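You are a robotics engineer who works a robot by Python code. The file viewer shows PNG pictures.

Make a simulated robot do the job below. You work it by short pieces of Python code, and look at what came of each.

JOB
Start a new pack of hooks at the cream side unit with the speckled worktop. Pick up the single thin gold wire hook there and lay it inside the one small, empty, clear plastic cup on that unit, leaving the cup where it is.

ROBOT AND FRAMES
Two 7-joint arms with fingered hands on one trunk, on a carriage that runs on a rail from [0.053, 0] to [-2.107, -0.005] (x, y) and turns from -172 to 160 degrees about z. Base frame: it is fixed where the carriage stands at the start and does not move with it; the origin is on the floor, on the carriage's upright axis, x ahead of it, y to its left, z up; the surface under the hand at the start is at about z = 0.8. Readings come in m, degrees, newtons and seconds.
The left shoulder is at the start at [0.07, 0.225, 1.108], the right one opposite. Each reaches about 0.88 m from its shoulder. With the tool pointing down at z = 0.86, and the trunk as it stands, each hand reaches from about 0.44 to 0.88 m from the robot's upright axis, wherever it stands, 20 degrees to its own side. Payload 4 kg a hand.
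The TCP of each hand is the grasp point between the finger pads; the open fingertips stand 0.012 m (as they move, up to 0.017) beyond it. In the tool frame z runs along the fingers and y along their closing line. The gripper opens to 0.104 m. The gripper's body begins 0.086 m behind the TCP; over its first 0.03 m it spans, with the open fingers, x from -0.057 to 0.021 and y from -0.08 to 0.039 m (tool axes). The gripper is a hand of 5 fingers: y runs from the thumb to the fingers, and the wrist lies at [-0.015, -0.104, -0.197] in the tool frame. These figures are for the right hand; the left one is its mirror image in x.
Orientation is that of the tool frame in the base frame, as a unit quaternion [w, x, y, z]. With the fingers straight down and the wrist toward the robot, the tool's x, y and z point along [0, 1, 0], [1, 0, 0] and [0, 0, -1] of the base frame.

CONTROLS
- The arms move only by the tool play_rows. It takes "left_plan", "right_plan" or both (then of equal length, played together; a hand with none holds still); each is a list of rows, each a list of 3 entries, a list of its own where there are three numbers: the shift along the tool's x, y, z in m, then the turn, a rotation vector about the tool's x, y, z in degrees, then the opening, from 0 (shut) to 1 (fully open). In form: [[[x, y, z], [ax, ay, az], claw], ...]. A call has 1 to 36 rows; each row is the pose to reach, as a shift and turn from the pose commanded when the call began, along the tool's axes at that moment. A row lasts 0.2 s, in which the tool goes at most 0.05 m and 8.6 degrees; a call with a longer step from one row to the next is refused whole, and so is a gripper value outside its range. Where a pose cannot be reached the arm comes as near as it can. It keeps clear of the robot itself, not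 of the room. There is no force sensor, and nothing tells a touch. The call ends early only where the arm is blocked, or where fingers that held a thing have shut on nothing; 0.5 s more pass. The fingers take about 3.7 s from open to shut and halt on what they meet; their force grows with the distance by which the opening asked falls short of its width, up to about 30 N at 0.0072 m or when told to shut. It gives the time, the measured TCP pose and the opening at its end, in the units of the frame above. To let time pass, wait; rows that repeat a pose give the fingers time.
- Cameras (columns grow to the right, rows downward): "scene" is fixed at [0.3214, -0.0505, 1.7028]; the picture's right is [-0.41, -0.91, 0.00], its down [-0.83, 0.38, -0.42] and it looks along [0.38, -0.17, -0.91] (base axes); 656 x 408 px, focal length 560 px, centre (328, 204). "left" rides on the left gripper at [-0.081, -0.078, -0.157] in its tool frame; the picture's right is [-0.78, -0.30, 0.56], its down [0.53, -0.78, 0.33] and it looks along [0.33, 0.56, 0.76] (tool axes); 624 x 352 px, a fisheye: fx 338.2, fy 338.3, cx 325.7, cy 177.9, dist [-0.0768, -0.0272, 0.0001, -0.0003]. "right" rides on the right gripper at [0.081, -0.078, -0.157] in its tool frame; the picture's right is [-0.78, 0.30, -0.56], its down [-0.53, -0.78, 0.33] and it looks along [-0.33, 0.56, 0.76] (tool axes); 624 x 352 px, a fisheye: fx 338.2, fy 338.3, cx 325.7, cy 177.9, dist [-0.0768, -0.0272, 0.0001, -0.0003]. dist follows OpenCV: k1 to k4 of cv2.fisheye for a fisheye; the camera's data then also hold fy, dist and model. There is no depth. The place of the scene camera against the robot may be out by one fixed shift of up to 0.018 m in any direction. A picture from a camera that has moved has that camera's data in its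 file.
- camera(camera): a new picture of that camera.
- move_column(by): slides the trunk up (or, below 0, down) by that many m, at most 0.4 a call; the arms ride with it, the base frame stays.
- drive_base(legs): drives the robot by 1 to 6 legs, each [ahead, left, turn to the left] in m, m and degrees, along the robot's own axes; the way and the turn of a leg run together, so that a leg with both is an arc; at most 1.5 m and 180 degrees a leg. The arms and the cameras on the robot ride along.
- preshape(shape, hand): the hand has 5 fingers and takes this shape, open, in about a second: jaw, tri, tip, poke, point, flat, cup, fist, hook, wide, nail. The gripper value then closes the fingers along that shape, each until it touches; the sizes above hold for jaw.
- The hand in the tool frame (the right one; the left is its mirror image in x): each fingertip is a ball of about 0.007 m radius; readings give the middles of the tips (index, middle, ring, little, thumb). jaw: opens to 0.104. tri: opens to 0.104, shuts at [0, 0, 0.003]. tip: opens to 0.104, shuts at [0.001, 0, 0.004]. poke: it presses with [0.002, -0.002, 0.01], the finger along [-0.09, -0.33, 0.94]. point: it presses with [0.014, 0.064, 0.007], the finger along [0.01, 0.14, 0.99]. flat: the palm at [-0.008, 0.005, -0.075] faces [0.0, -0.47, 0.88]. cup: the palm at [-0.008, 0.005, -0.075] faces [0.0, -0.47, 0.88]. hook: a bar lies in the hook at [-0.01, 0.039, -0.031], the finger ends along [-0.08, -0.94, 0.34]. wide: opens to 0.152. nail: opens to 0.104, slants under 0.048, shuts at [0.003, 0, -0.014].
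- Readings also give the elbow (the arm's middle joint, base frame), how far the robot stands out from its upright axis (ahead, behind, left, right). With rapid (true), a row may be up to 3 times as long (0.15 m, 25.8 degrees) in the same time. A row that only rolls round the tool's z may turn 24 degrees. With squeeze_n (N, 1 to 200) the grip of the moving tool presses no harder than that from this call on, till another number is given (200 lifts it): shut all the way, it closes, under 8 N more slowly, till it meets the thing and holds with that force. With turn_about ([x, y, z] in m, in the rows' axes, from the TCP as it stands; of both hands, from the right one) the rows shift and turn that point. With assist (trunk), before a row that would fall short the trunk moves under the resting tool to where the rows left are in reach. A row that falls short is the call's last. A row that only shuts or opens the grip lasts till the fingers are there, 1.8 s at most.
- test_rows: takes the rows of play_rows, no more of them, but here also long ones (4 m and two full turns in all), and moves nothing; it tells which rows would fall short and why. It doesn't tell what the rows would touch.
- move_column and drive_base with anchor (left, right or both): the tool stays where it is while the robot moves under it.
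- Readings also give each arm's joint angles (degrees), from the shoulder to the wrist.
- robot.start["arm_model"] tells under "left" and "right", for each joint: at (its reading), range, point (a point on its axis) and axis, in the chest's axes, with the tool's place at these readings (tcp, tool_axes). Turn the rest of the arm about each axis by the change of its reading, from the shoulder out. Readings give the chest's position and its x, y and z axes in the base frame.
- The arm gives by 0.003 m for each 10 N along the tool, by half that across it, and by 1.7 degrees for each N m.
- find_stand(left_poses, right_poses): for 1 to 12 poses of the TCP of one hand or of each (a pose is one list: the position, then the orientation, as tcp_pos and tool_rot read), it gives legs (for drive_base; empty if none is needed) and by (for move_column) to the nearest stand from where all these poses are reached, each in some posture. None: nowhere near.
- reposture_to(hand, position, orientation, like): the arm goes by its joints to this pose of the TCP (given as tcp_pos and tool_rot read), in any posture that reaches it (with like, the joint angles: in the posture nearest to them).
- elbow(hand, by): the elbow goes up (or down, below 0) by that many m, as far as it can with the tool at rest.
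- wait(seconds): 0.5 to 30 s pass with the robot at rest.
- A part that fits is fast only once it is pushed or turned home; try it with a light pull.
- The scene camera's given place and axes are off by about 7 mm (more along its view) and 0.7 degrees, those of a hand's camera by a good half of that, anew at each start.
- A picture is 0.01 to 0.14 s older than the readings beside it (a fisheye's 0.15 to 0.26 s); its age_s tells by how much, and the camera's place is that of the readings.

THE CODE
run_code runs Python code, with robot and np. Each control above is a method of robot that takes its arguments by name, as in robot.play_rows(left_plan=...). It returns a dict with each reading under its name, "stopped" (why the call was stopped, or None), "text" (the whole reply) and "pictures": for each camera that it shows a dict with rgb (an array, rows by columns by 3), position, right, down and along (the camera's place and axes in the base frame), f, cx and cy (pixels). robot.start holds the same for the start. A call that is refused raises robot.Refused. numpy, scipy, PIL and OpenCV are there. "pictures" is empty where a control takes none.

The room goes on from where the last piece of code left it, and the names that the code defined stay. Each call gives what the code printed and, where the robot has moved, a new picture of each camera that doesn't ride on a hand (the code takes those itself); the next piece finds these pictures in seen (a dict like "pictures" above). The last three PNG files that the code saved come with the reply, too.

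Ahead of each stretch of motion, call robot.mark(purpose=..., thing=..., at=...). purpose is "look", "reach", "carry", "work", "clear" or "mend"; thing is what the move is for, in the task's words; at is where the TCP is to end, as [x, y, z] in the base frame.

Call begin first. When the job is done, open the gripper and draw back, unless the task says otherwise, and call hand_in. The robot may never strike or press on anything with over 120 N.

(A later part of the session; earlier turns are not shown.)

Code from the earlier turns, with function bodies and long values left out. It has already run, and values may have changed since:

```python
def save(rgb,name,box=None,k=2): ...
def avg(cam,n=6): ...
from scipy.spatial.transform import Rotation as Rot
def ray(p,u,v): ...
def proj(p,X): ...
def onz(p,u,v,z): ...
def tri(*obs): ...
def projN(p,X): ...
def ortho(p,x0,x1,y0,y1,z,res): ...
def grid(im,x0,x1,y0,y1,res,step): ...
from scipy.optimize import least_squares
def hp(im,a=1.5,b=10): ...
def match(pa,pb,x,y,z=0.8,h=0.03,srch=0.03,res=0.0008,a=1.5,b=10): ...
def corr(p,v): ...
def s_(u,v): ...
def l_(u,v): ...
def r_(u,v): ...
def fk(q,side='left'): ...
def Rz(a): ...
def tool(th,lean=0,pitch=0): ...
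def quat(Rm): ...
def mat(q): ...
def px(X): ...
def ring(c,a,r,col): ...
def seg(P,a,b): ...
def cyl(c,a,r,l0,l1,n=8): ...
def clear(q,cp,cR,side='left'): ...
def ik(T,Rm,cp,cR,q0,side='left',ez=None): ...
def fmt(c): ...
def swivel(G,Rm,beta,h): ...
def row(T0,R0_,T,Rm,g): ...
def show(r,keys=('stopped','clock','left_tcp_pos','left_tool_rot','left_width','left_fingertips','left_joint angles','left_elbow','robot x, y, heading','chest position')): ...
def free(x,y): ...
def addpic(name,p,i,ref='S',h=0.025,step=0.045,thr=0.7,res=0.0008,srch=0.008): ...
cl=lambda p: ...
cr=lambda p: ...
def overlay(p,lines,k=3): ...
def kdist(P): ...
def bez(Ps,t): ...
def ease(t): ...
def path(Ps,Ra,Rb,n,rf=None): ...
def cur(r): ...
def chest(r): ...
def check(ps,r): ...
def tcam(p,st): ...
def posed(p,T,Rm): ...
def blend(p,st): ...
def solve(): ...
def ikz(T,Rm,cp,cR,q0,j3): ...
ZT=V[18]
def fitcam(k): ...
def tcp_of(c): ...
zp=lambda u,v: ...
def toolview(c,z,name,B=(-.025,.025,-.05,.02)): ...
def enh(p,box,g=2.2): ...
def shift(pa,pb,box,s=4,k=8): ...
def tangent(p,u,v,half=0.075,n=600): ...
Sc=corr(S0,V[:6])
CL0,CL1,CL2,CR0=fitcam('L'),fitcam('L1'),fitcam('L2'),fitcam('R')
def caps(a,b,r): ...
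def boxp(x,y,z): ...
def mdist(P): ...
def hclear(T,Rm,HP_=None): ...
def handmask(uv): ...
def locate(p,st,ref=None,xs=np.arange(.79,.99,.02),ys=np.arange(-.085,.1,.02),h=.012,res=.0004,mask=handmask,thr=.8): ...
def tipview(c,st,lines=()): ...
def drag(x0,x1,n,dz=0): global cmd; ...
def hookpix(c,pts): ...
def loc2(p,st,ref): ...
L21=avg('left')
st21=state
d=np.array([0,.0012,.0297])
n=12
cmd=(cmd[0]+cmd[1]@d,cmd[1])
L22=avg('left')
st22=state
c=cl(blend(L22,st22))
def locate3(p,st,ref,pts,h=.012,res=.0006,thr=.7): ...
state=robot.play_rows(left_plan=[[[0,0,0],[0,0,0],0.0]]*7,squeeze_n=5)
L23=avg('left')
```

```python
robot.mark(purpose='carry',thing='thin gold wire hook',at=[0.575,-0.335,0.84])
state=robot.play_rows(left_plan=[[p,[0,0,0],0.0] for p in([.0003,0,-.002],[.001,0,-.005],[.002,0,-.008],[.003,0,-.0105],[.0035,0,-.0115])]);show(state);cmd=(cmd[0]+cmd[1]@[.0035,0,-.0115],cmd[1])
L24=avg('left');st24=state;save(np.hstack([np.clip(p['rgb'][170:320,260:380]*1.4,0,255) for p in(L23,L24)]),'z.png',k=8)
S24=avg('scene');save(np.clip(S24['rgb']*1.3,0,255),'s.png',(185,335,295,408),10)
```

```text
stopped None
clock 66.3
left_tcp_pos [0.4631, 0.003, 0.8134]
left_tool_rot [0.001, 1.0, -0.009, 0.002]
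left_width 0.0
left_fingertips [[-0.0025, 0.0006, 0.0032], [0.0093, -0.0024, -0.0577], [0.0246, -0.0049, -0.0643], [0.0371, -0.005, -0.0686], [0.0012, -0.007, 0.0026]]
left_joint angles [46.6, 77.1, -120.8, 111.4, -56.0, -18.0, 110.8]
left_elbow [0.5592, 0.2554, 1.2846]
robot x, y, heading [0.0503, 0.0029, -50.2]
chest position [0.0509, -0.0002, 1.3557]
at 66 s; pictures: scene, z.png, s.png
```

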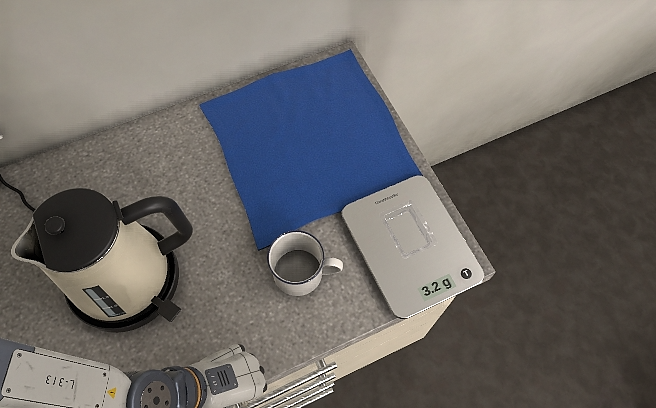

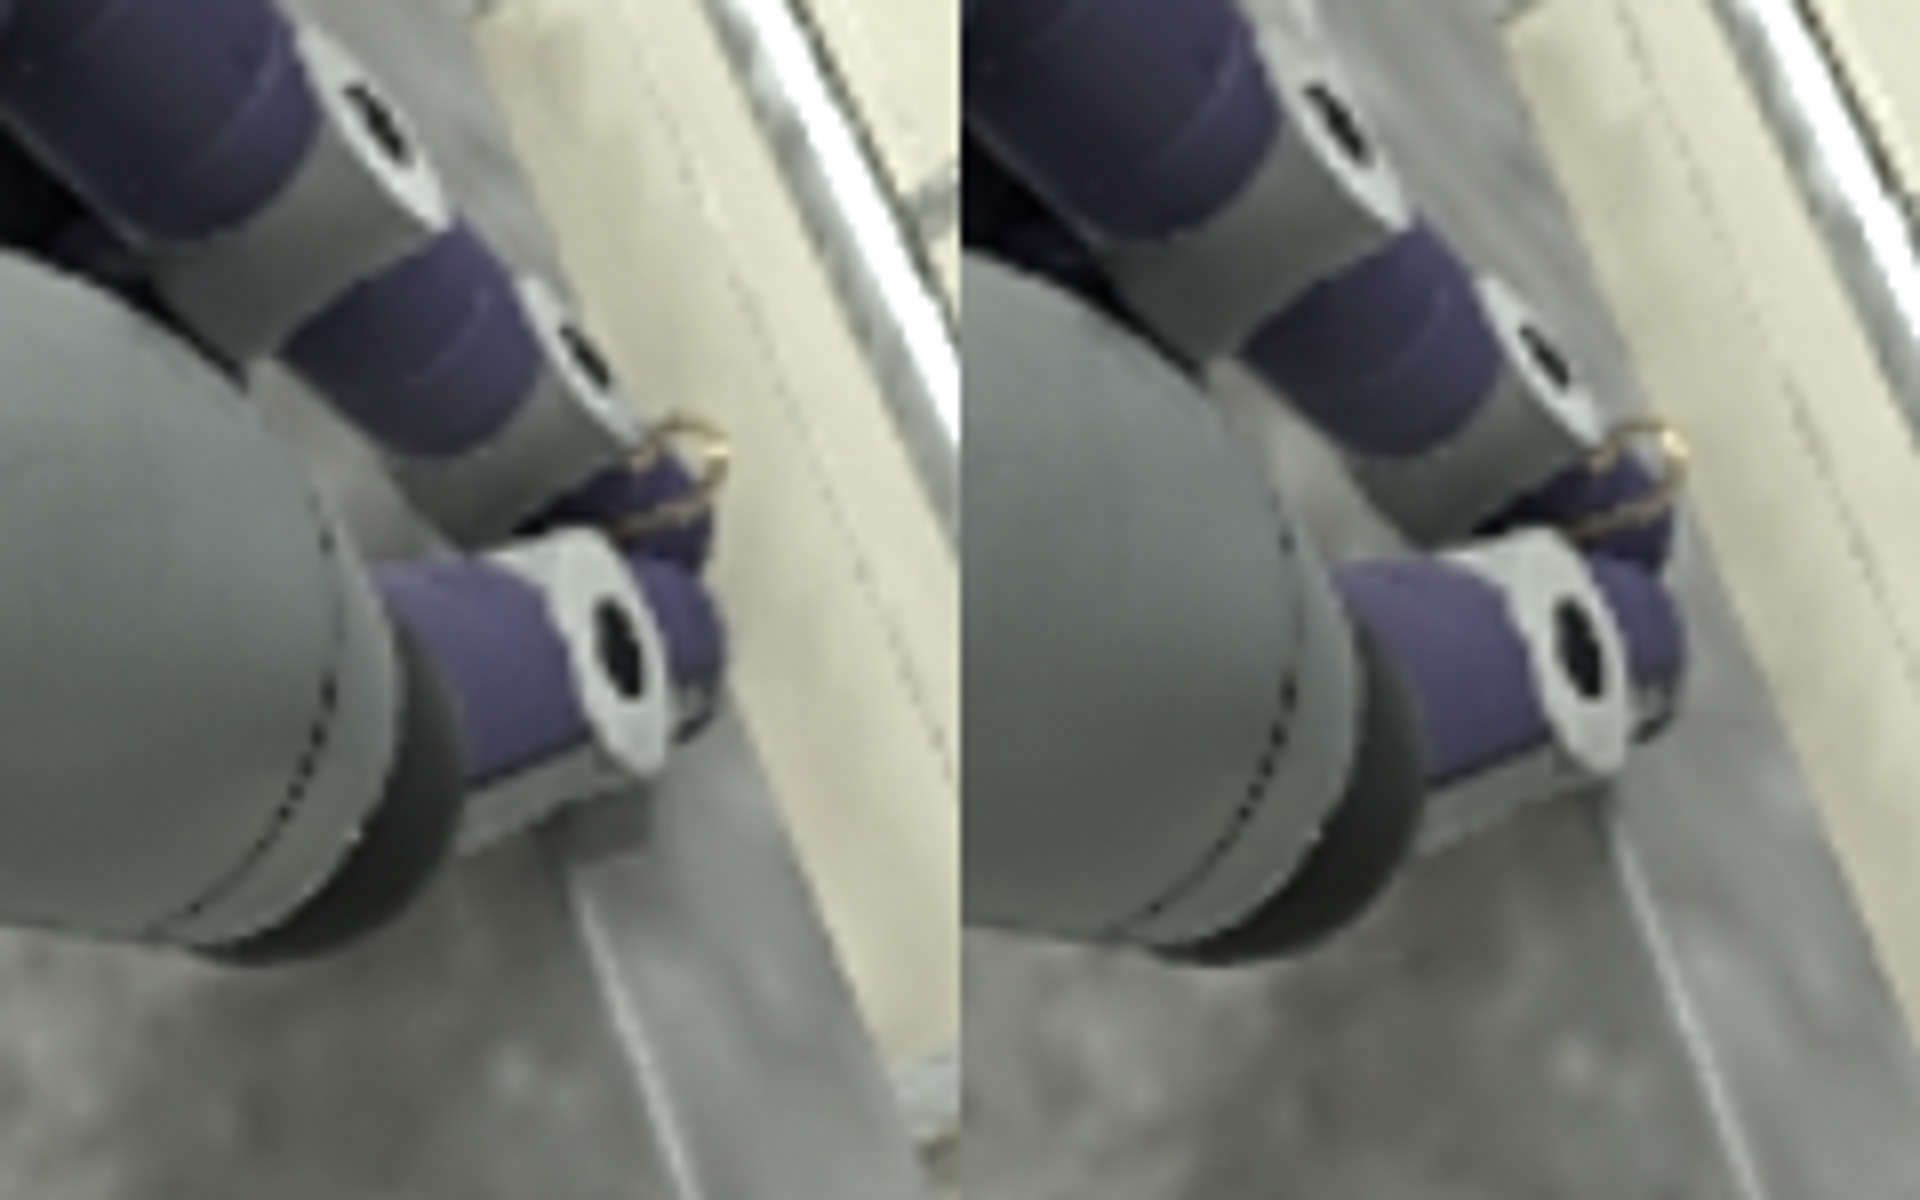

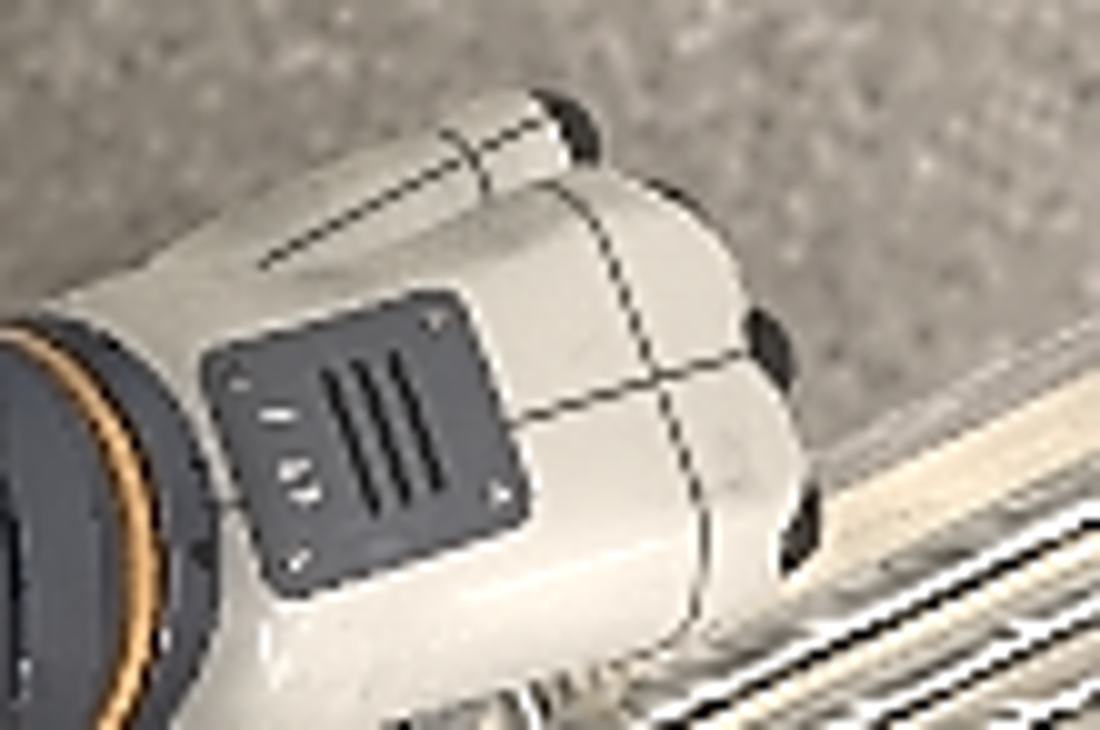

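```python
C21=dict(cl(blend(L21,st21)));C21['position']=C21['position']+[-.0018,.0027,-.0007]
for z in(.815,.82,.825):
    print(z,'display S-L21',match(Sc,C21,.495,-.35,z,.022,.015,.0006),'logo S-L1',match(Sc,CL1,.664,-.338,z,.015,.01,.0006),'S-R',match(Sc,CR0,.495,-.35,z,.022,.015,.0006))
B=(0.53,0.67,-0.41,-0.27)
def st_(im): lo,hi=np.percentile(im[100:-100,100:-100],[.5,99.5]);return np.clip((im-lo)/(hi-lo)*220+15,0,255)
for z,n in((.82,'a'),(.838,'b')):
    save(np.hstack([grid(st_(ortho(p,*B,z,0.00028)),*B,0.00028,0.02) for p in(Sc,CR0,CL1,C21)]),n+'.png',k=1)
```

```text
0.815 display S-L21 (0.6755730509757996, array([ 0.0004, -0.003 ], dtype=float32)) logo S-L1 (0.825097918510437, array([-0.0003, -0.0004], dtype=float32)) S-R (0.8955554962158203, array([-0.0004,  0.0005], dtype=float32))
0.82 display S-L21 (0.6698179244995117, array([-0.0018,  0.008 ], dtype=float32)) logo S-L1 (0.7411754727363586, array([0.0004, 0.0015], dtype=float32)) S-R (0.9052543044090271, array([ 0.    , -0.0003], dtype=float32))
0.825 display S-L21 (0.3812733590602875, array([-0.0026, -0.014 ], dtype=float32)) logo S-L1 (0.6931731700897217, array([0.0015, 0.0028], dtype=float32)) S-R (0.9175195693969727, array([ 0.0003, -0.0012], dtype=float32))
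at 66 s; pictures: a.png, b.png
```

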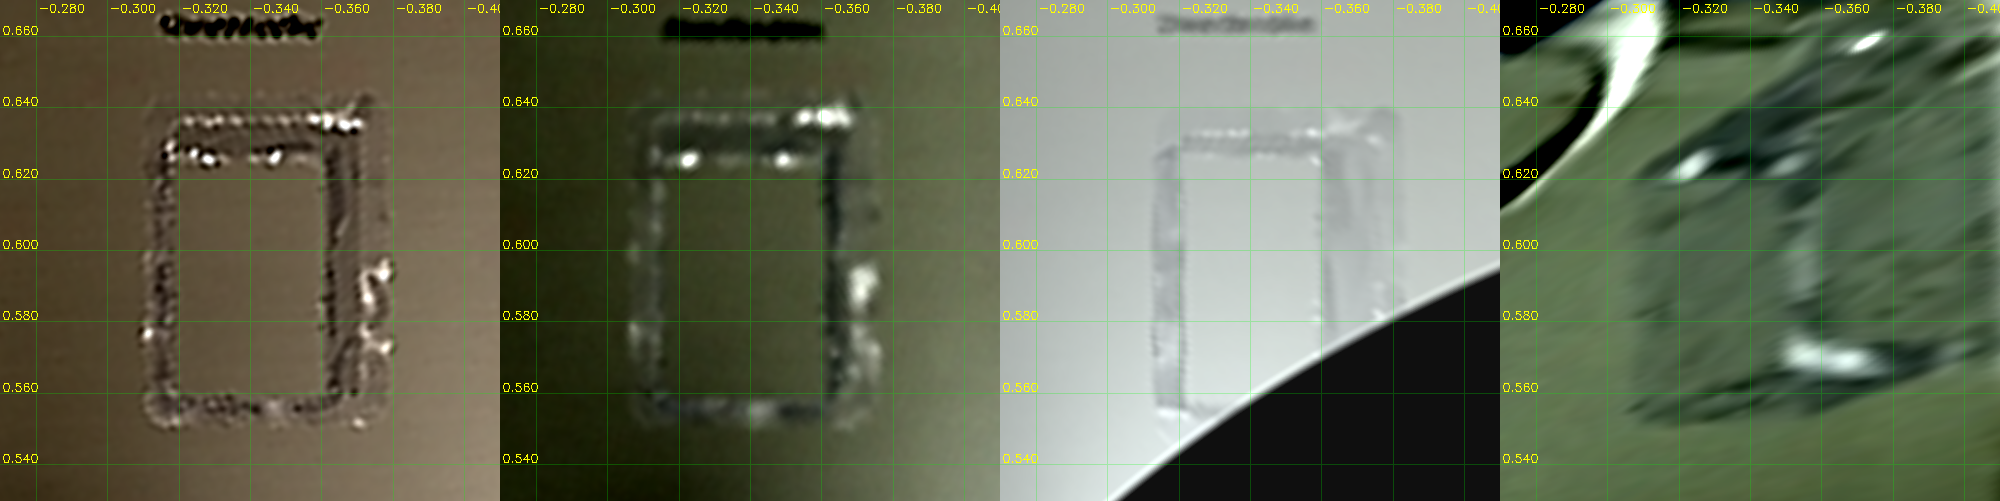

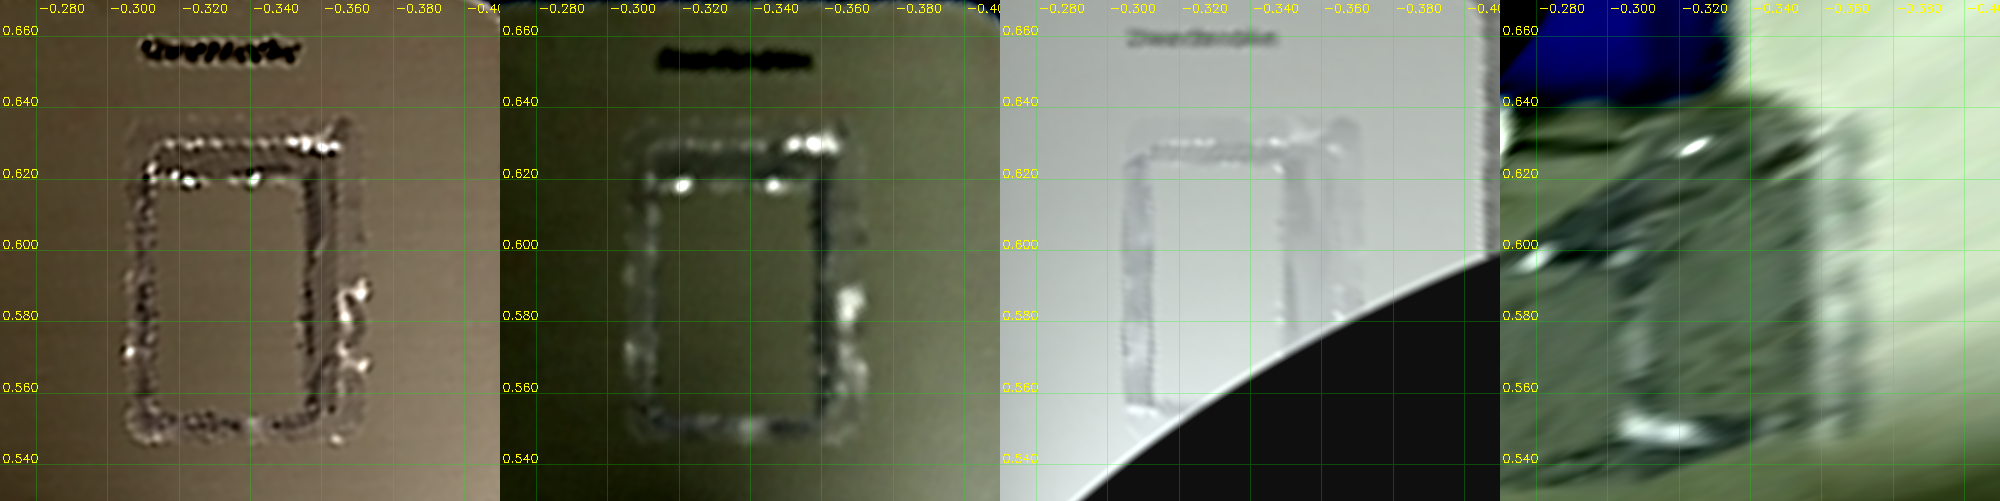

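```python
RC=Rot.from_euler('y',18,degrees=True).as_matrix()@tool(-89)
PP=np.array([-.001,-.0015,-.006]);GC=np.array([.5835+.002,-.338-.0027,.841])-RC@PP;HC=GC+[0,0,.028]
ps=path([cmd[0],[.52,.003,.85],[.49,-.12,.89],[.50,-.30,.90],HC+[0,0,.025],HC],cmd[1],RC,22)
HT=np.array(boxp((-.024,.058),(-.05,.041),(-.116,-.035))+caps([0,-.004,.003],[0,-.004,-.03],.014)+caps([0,0,-.006],[.045,.005,.004],.007))
for T,Rm in ps[::2]: print(T.round(3),hclear(T,Rm,HT))
rows=[row(cmd[0],cmd[1],T,Rm,0.0) for T,Rm in ps];tr=robot.test_rows(left_plan=rows+[row(cmd[0],cmd[1],GC,RC,0.0)])['text'];print(tr);check(ps[::3]+[(GC,RC)],state)
q=np.array(state['left_joint angles'])
for T,Rm in ps[::2]: q,e=ik(T,Rm,*chest(state),q);print(q.round())
```

```text
[0.466 0.003 0.815] kettle 0.136 mug 0.094 switch 0.085
[ 0.476 -0.     0.823] kettle 0.127 mug 0.085 switch 0.077
[ 0.489 -0.017  0.838] kettle 0.122 mug 0.064 switch 0.075
[ 0.497 -0.057  0.855] kettle 0.136 mug 0.031 switch 0.095
[ 0.504 -0.12   0.872] kettle 0.154 mug 0.016 switch 0.146
[ 0.515 -0.195  0.883] kettle 0.186 mug 0.026 switch 0.211
[ 0.533 -0.262  0.887] kettle 0.227 mug 0.046 switch 0.272
[ 0.555 -0.309  0.884] kettle 0.259 mug 0.077 switch 0.314
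[ 0.573 -0.333  0.877] kettle 0.275 mug 0.098 switch 0.336
[ 0.583 -0.341  0.869] kettle 0.280 mug 0.104 switch 0.342
[ 0.585 -0.342  0.864] kettle 0.281 mug 0.104 switch 0.342
every row is in reach
left fingertips at the last pose, as now bent (base frame): [[0.581, -0.342, 0.833], [0.61, -0.339, 0.886], [0.627, -0.337, 0.888], [0.64, -0.336, 0.889], [0.584, -0.335, 0.832]]
[0.466 0.003 0.815] 0.0 {'wrist': 0.136, 'fore': 0.132, 'flange': 0.144, 'palm': 0.133, 'cam': 0.256, 'elbow': array([0.558, 0.255, 1.286])} tips 0.167
[ 0.483 -0.006  0.83 ] 0.0 {'wrist': 0.115, 'fore': 0.118, 'flange': 0.123, 'palm': 0.118, 'cam': 0.238, 'elbow': array([0.558, 0.26 , 1.298])} tips 0.158
[ 0.497 -0.057  0.855] 0.0 {'wrist': 0.104, 'fore': 0.11, 'flange': 0.114, 'palm': 0.122, 'cam': 0.227, 'elbow': array([0.579, 0.223, 1.314])} tips 0.167
[ 0.509 -0.157  0.878] 0.0 {'wrist': 0.144, 'fore': 0.144, 'flange': 0.155, 'palm': 0.153, 'cam': 0.254, 'elbow': array([0.606, 0.126, 1.332])} tips 0.206
[ 0.533 -0.262  0.887] 0.0 {'wrist': 0.18, 'fore': 0.182, 'flange': 0.185, 'palm': 0.202, 'cam': 0.279, 'elbow': array([0.604, 0.041, 1.328])} tips 0.247
[ 0.565 -0.324  0.881] 0.0 {'wrist': 0.202, 'fore': 0.196, 'flange': 0.208, 'palm': 0.241, 'cam': 0.288, 'elbow': array([ 0.592, -0.002,  1.301])} tips 0.276
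[ 0.583 -0.341  0.869] 0.0 {'wrist': 0.201, 'fore': 0.191, 'flange': 0.211, 'palm': 0.251, 'cam': 0.284, 'elbow': array([ 0.582, -0.018,  1.277])} tips 0.282
[ 0.585 -0.342  0.863] 0.0 {'wrist': 0.198, 'fore': 0.187, 'flange': 0.209, 'palm': 0.252, 'cam': 0.281, 'elbow': array([ 0.578, -0.02 ,  1.268])} tips 0.282
[ 0.585 -0.342  0.835] 0.0 {'wrist': 0.19, 'fore': 0.174, 'flange': 0.205, 'palm': 0.252, 'cam': 0.276, 'elbow': array([ 0.567, -0.026,  1.242])} tips 0.282
[  47.   77. -121.  111.  -56.  -17.  111.]
[  48.   79. -120.  111.  -56.  -14.  112.]
[  56.   79. -123.  112.  -48.  -10.  107.]
[  74.   74. -138.  112.  -35.   -9.  102.]
[  85.   64. -144.  110.  -25.   -9.  105.]
[  88.   53. -143.  103.  -18.   -5.  111.]
[  87.   44. -140.   91.  -14.    2.  115.]
[  84.   38. -135.   79.  -11.   11.  117.]
[  80.   34. -132.   68.  -10.   19.  116.]
[  77.   33. -130.   61.   -9.   23.  115.]
[  76.   32. -129.   59.   -8.   25.  115.]
at 66 s; pictures: scene
```

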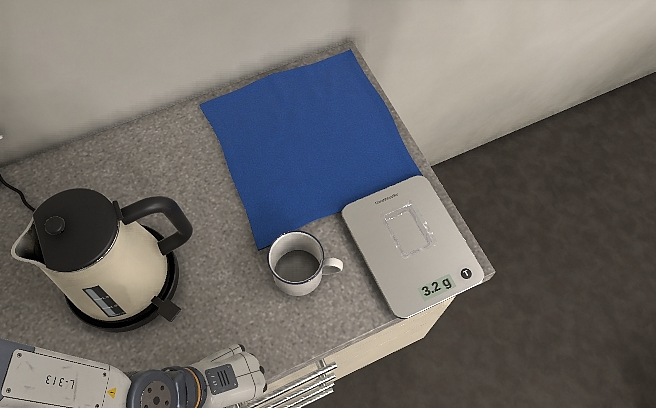

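```python
ps=path([cmd[0],[.52,.003,.855],[.49,-.12,.92],[.50,-.30,.91],HC+[0,0,.025],HC],cmd[1],RC,22)
robot.mark(purpose='carry',thing='thin gold wire hook',at=GC.tolist())
state=robot.play_rows(left_plan=[row(cmd[0],cmd[1],T,Rm,0.0) for T,Rm in ps]);show(state);cmd=ps[-1]
L25=avg('left');st25=state;save(L25['rgb'],'l.png');save(np.clip(L25['rgb']*1.3,0,255),'z.png',(220,130,480,350),5)
S25=avg('scene');save(S25['rgb'],'s.png',(340,170,480,310),7)
```

```text
stopped None
clock 71.0
left_tcp_pos [0.5843, -0.342, 0.8633]
left_tool_rot [-0.002, 0.988, 0.009, -0.155]
left_width 0.0
left_fingertips [[-0.0025, 0.0006, 0.0032], [0.0093, -0.0024, -0.0577], [0.0246, -0.0049, -0.0643], [0.0371, -0.005, -0.0686], [0.0012, -0.007, 0.0026]]
left_joint angles [77.1, 30.7, -132.1, 58.3, -1.8, 24.9, 110.9]
left_elbow [0.5783, -0.0268, 1.2737]
robot x, y, heading [0.0503, 0.0029, -50.2]
chest position [0.0509, -0.0002, 1.3558]
at 71 s; pictures: scene, l.png, z.png, s.png
```

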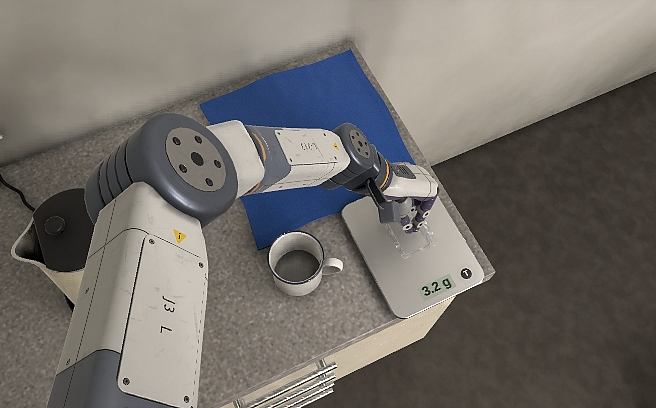

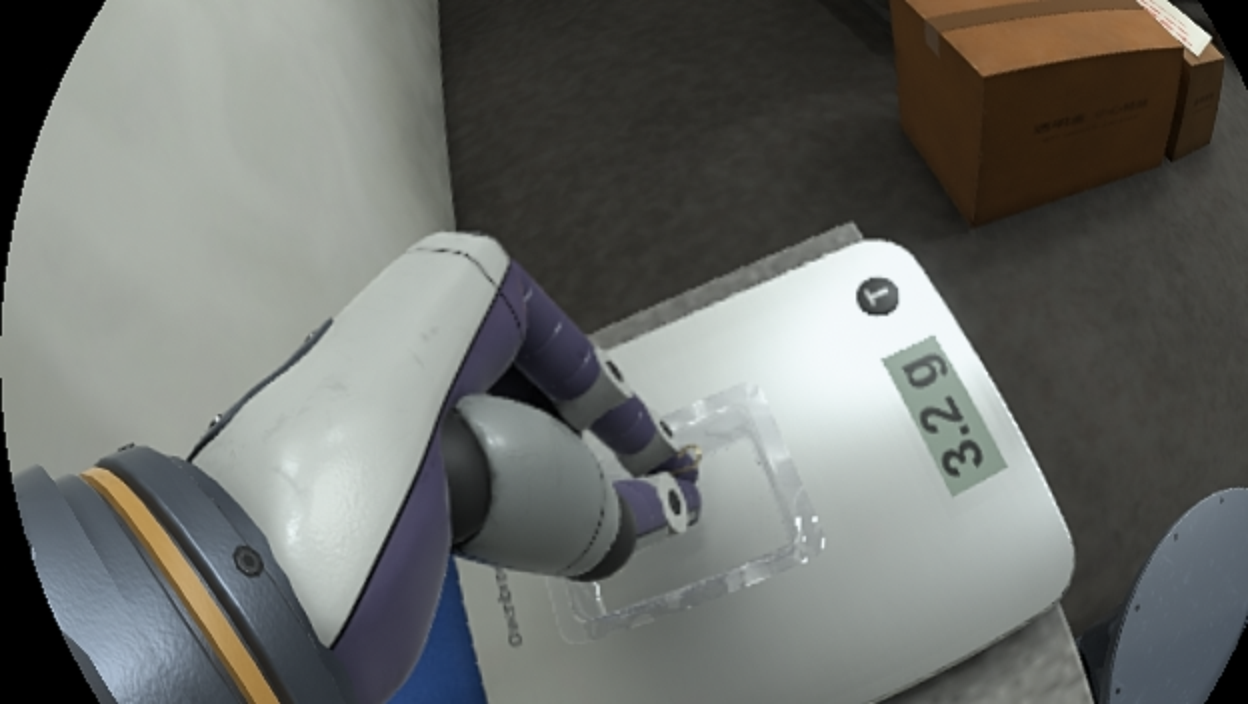

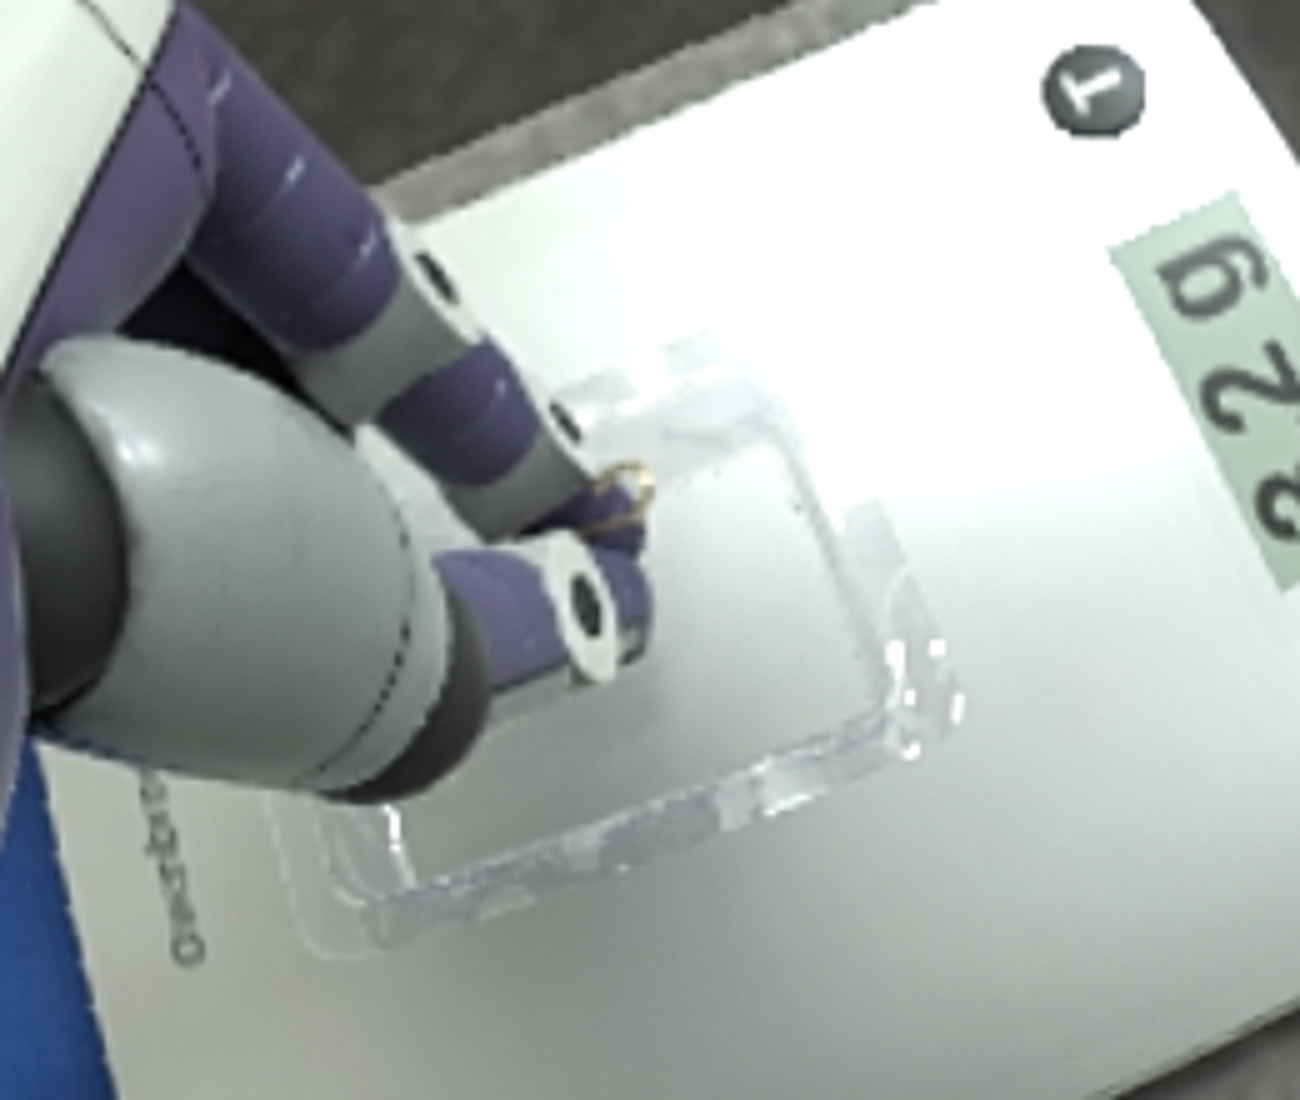

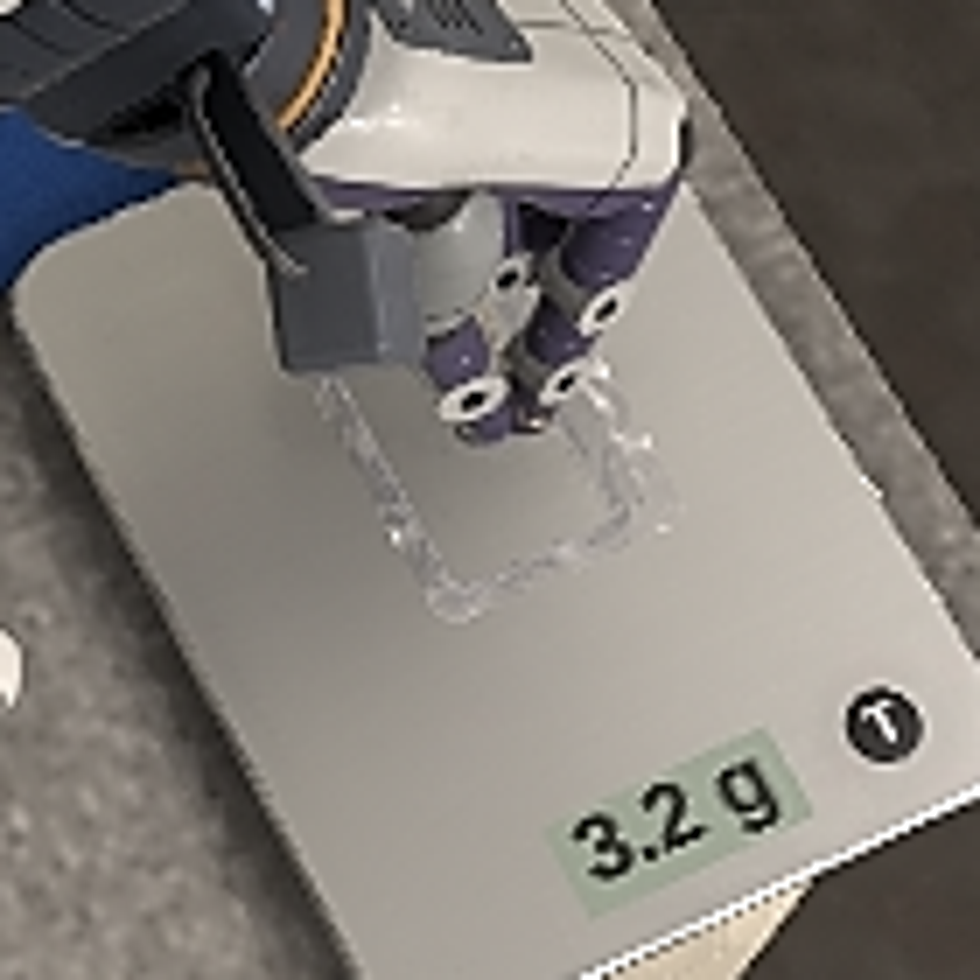

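```python
C25=cl(blend(L25,st25));print('tcp',tcp_of(C25)[0],'cmd',cmd[0])
for z in(.814,.8165,.819): print(z,match(Sc,C25,.492,-.352,z,.022,.008,.0005),match(Sc,C25,.49,-.39,z,.012,.008,.0005),match(CL1,C25,.664,-.32,z,.012,.008,.0005))
B=(0.535,0.655,-0.385,-0.295)
save(np.hstack([grid(np.clip((ortho(C25,*B,z,0.00015)-70)*1.6,0,255),*B,0.00015,0.01) for z in(.817,.834,.838)]),'o.png',k=1)
```

```text
tcp [ 0.5841 -0.3422  0.8635] cmd [ 0.5846 -0.3422  0.863 ]
0.814 (0.8070008754730225, array([ 0.0002, -0.002 ], dtype=float32)) (0.8599947690963745, array([-0.0003, -0.0027], dtype=float32)) (0.9527483582496643, array([ 0.0025, -0.0017], dtype=float32))
0.8165 (0.8101261258125305, array([ 0.0014, -0.0019], dtype=float32)) (0.8616141080856323, array([ 0.0008, -0.0022], dtype=float32)) (0.9433112740516663, array([ 0.0018, -0.0023], dtype=float32))
0.819 (0.8131104111671448, array([ 0.0025, -0.0017], dtype=float32)) (0.8695056438446045, array([ 0.002 , -0.0017], dtype=float32)) (0.9339154362678528, array([ 0.0011, -0.003 ], dtype=float32))
at 71 s; pictures: o.png
```

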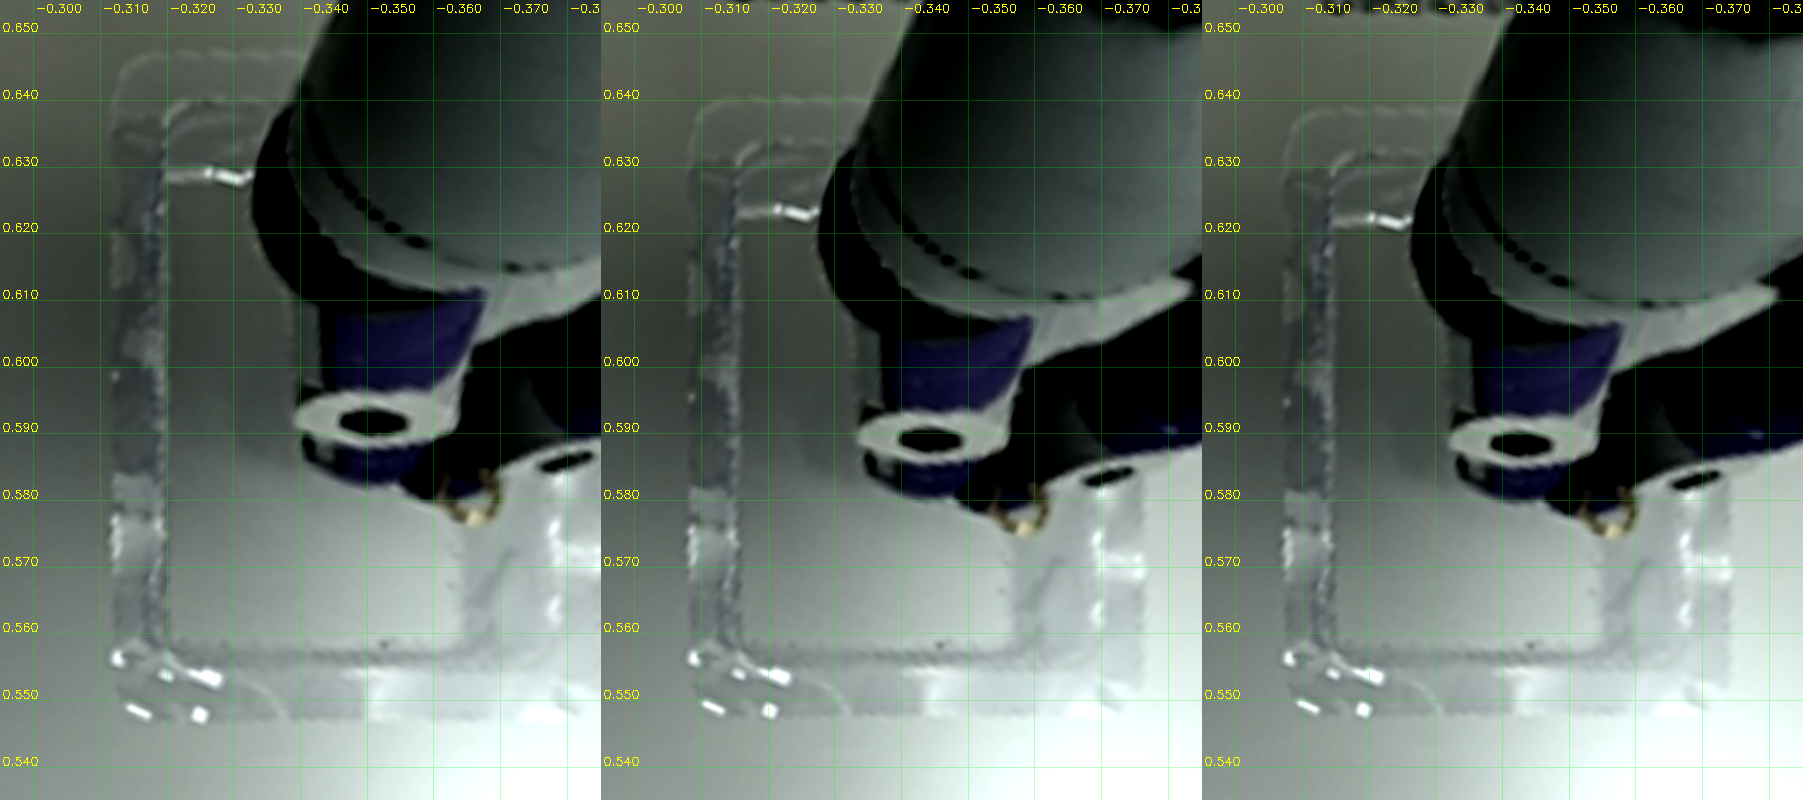

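```python
GC=cmd[0]+[-.0045,.0008,-.029]
ps=path([cmd[0],GC+[0,0,.022],GC+[0,0,.01],GC],RC,RC,7)
state=robot.play_rows(left_plan=[row(cmd[0],cmd[1],T,Rm,0.0) for T,Rm in ps]);show(state);cmd=ps[-1]
L26=avg('left');st26=state;save(np.clip(L26['rgb']*1.1,0,255),'z.png',(220,110,520,330),5)
S26=avg('scene');save(S26['rgb'],'s.png',(340,170,480,310),7)
```

```text
stopped None
clock 72.8
left_tcp_pos [0.5795, -0.3407, 0.8337]
left_tool_rot [-0.002, 0.988, 0.009, -0.155]
left_width 0.0
left_fingertips [[-0.0025, 0.0006, 0.0032], [0.0093, -0.0024, -0.0577], [0.0246, -0.0049, -0.0643], [0.0371, -0.005, -0.0686], [0.0012, -0.007, 0.0026]]
left_joint angles [72.0, 28.8, -129.5, 53.2, -1.2, 25.7, 108.2]
left_elbow [0.5677, -0.0324, 1.2482]
robot x, y, heading [0.0503, 0.0029, -50.2]
chest position [0.0508, -0.0002, 1.3558]
at 73 s; pictures: scene, z.png, s.png
```

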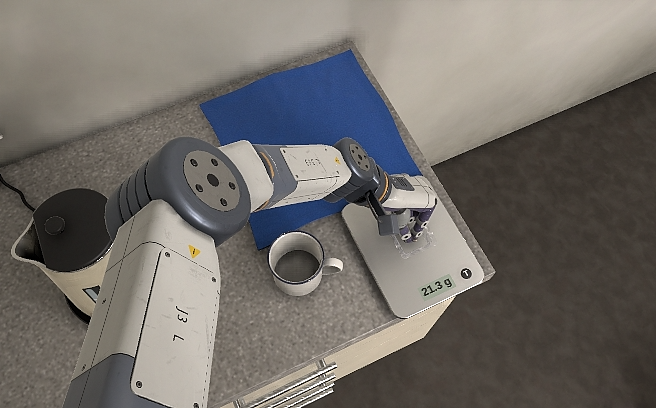

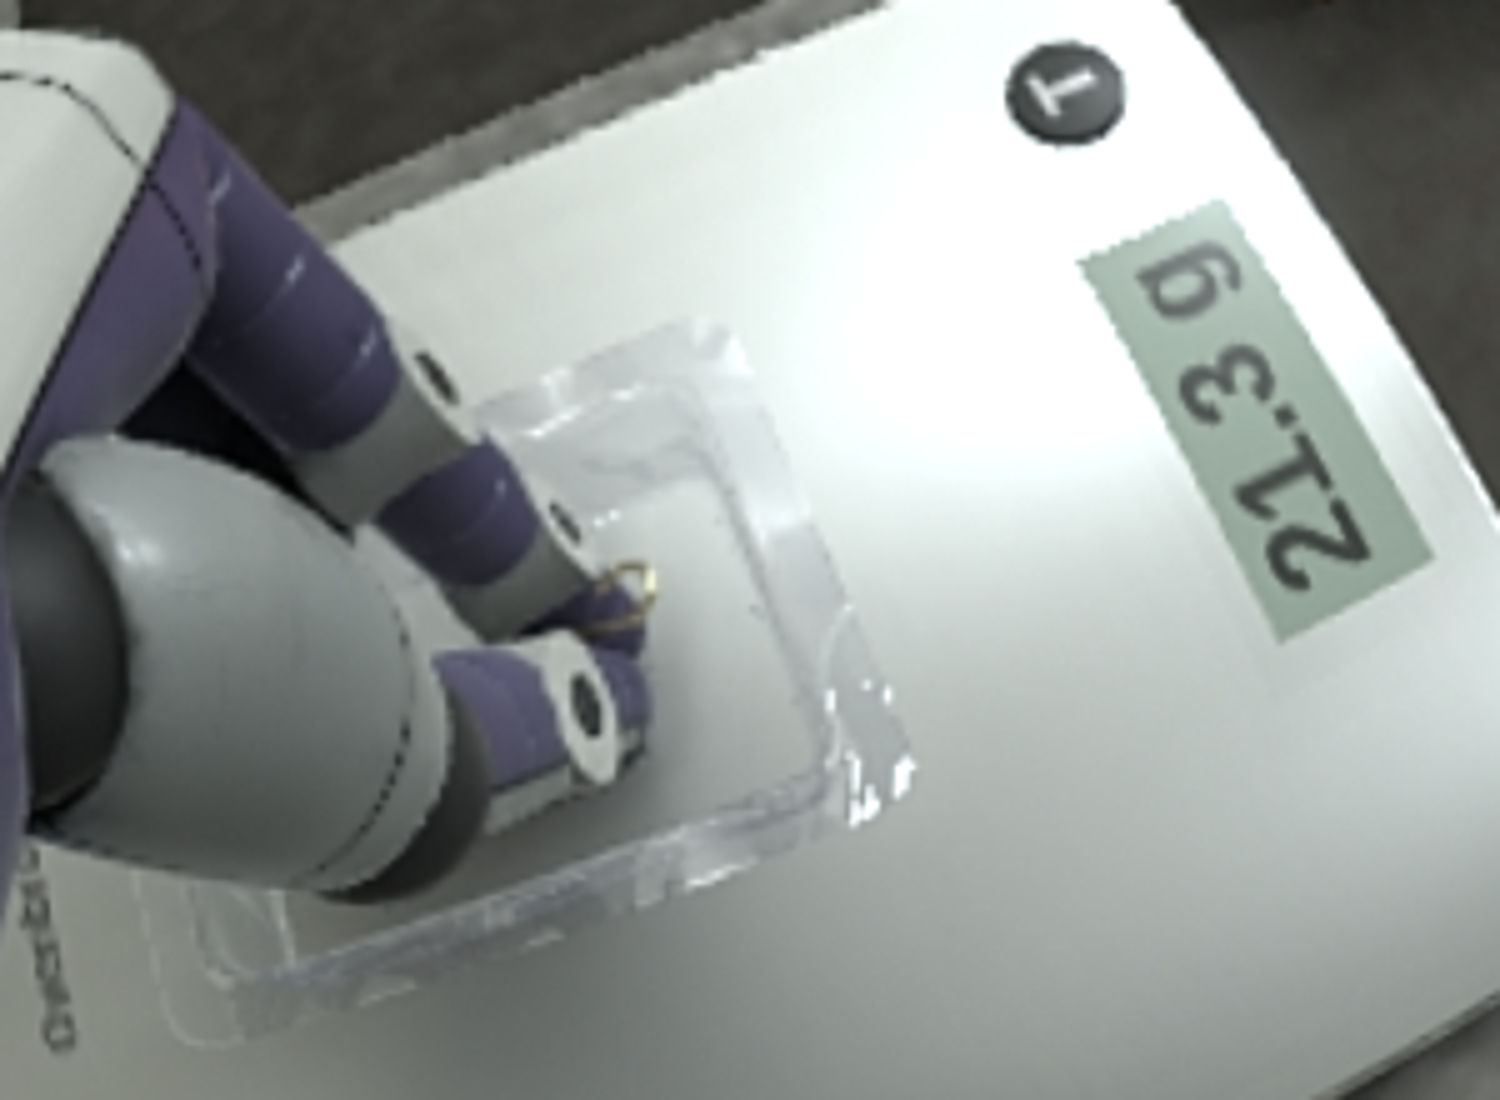

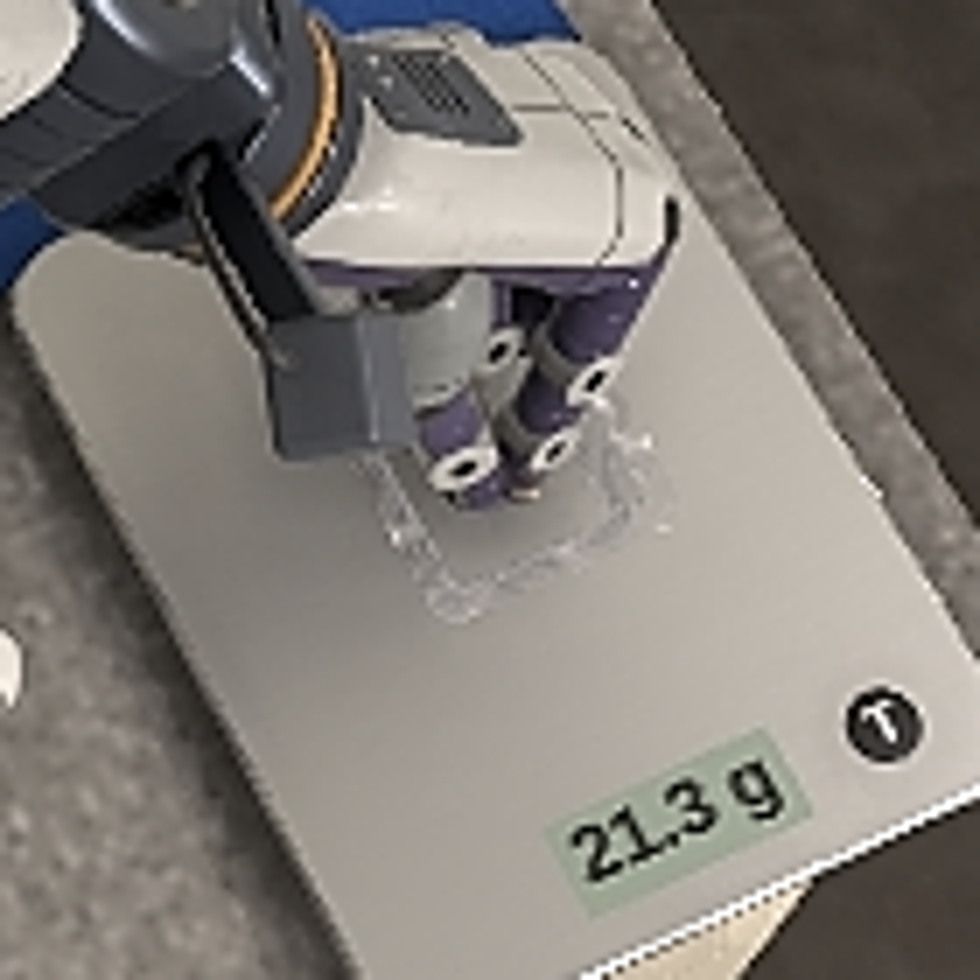

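```python
robot.mark(purpose='clear',thing='thin gold wire hook',at=[0.54,-0.27,0.98])
state=robot.play_rows(left_plan=[[[0,0,0],[0,0,0],0.125]]);show(state)
L27=avg('left');st27=state;save(np.clip(L27['rgb']*1.1,0,255),'z.png',(220,110,520,330),5)
S27=avg('scene');save(S27['rgb'],'s.png',(340,170,480,310),7)
```

```text
stopped None
clock 74.2
left_tcp_pos [0.5802, -0.342, 0.836]
left_tool_rot [-0.001, 0.988, 0.009, -0.156]
left_width 0.0116
left_fingertips [[-0.0011, 0.0123, 0.0036], [0.0085, -0.0022, -0.0472], [0.0248, -0.0066, -0.0564], [0.037, -0.007, -0.0631], [-0.0002, -0.0118, 0.0031]]
left_joint angles [72.2, 28.9, -129.5, 53.4, -1.2, 25.7, 108.2]
left_elbow [0.5685, -0.0308, 1.2507]
robot x, y, heading [0.0503, 0.0029, -50.2]
chest position [0.0503, 0.0002, 1.3558]
at 74 s; pictures: scene, z.png, s.png
```

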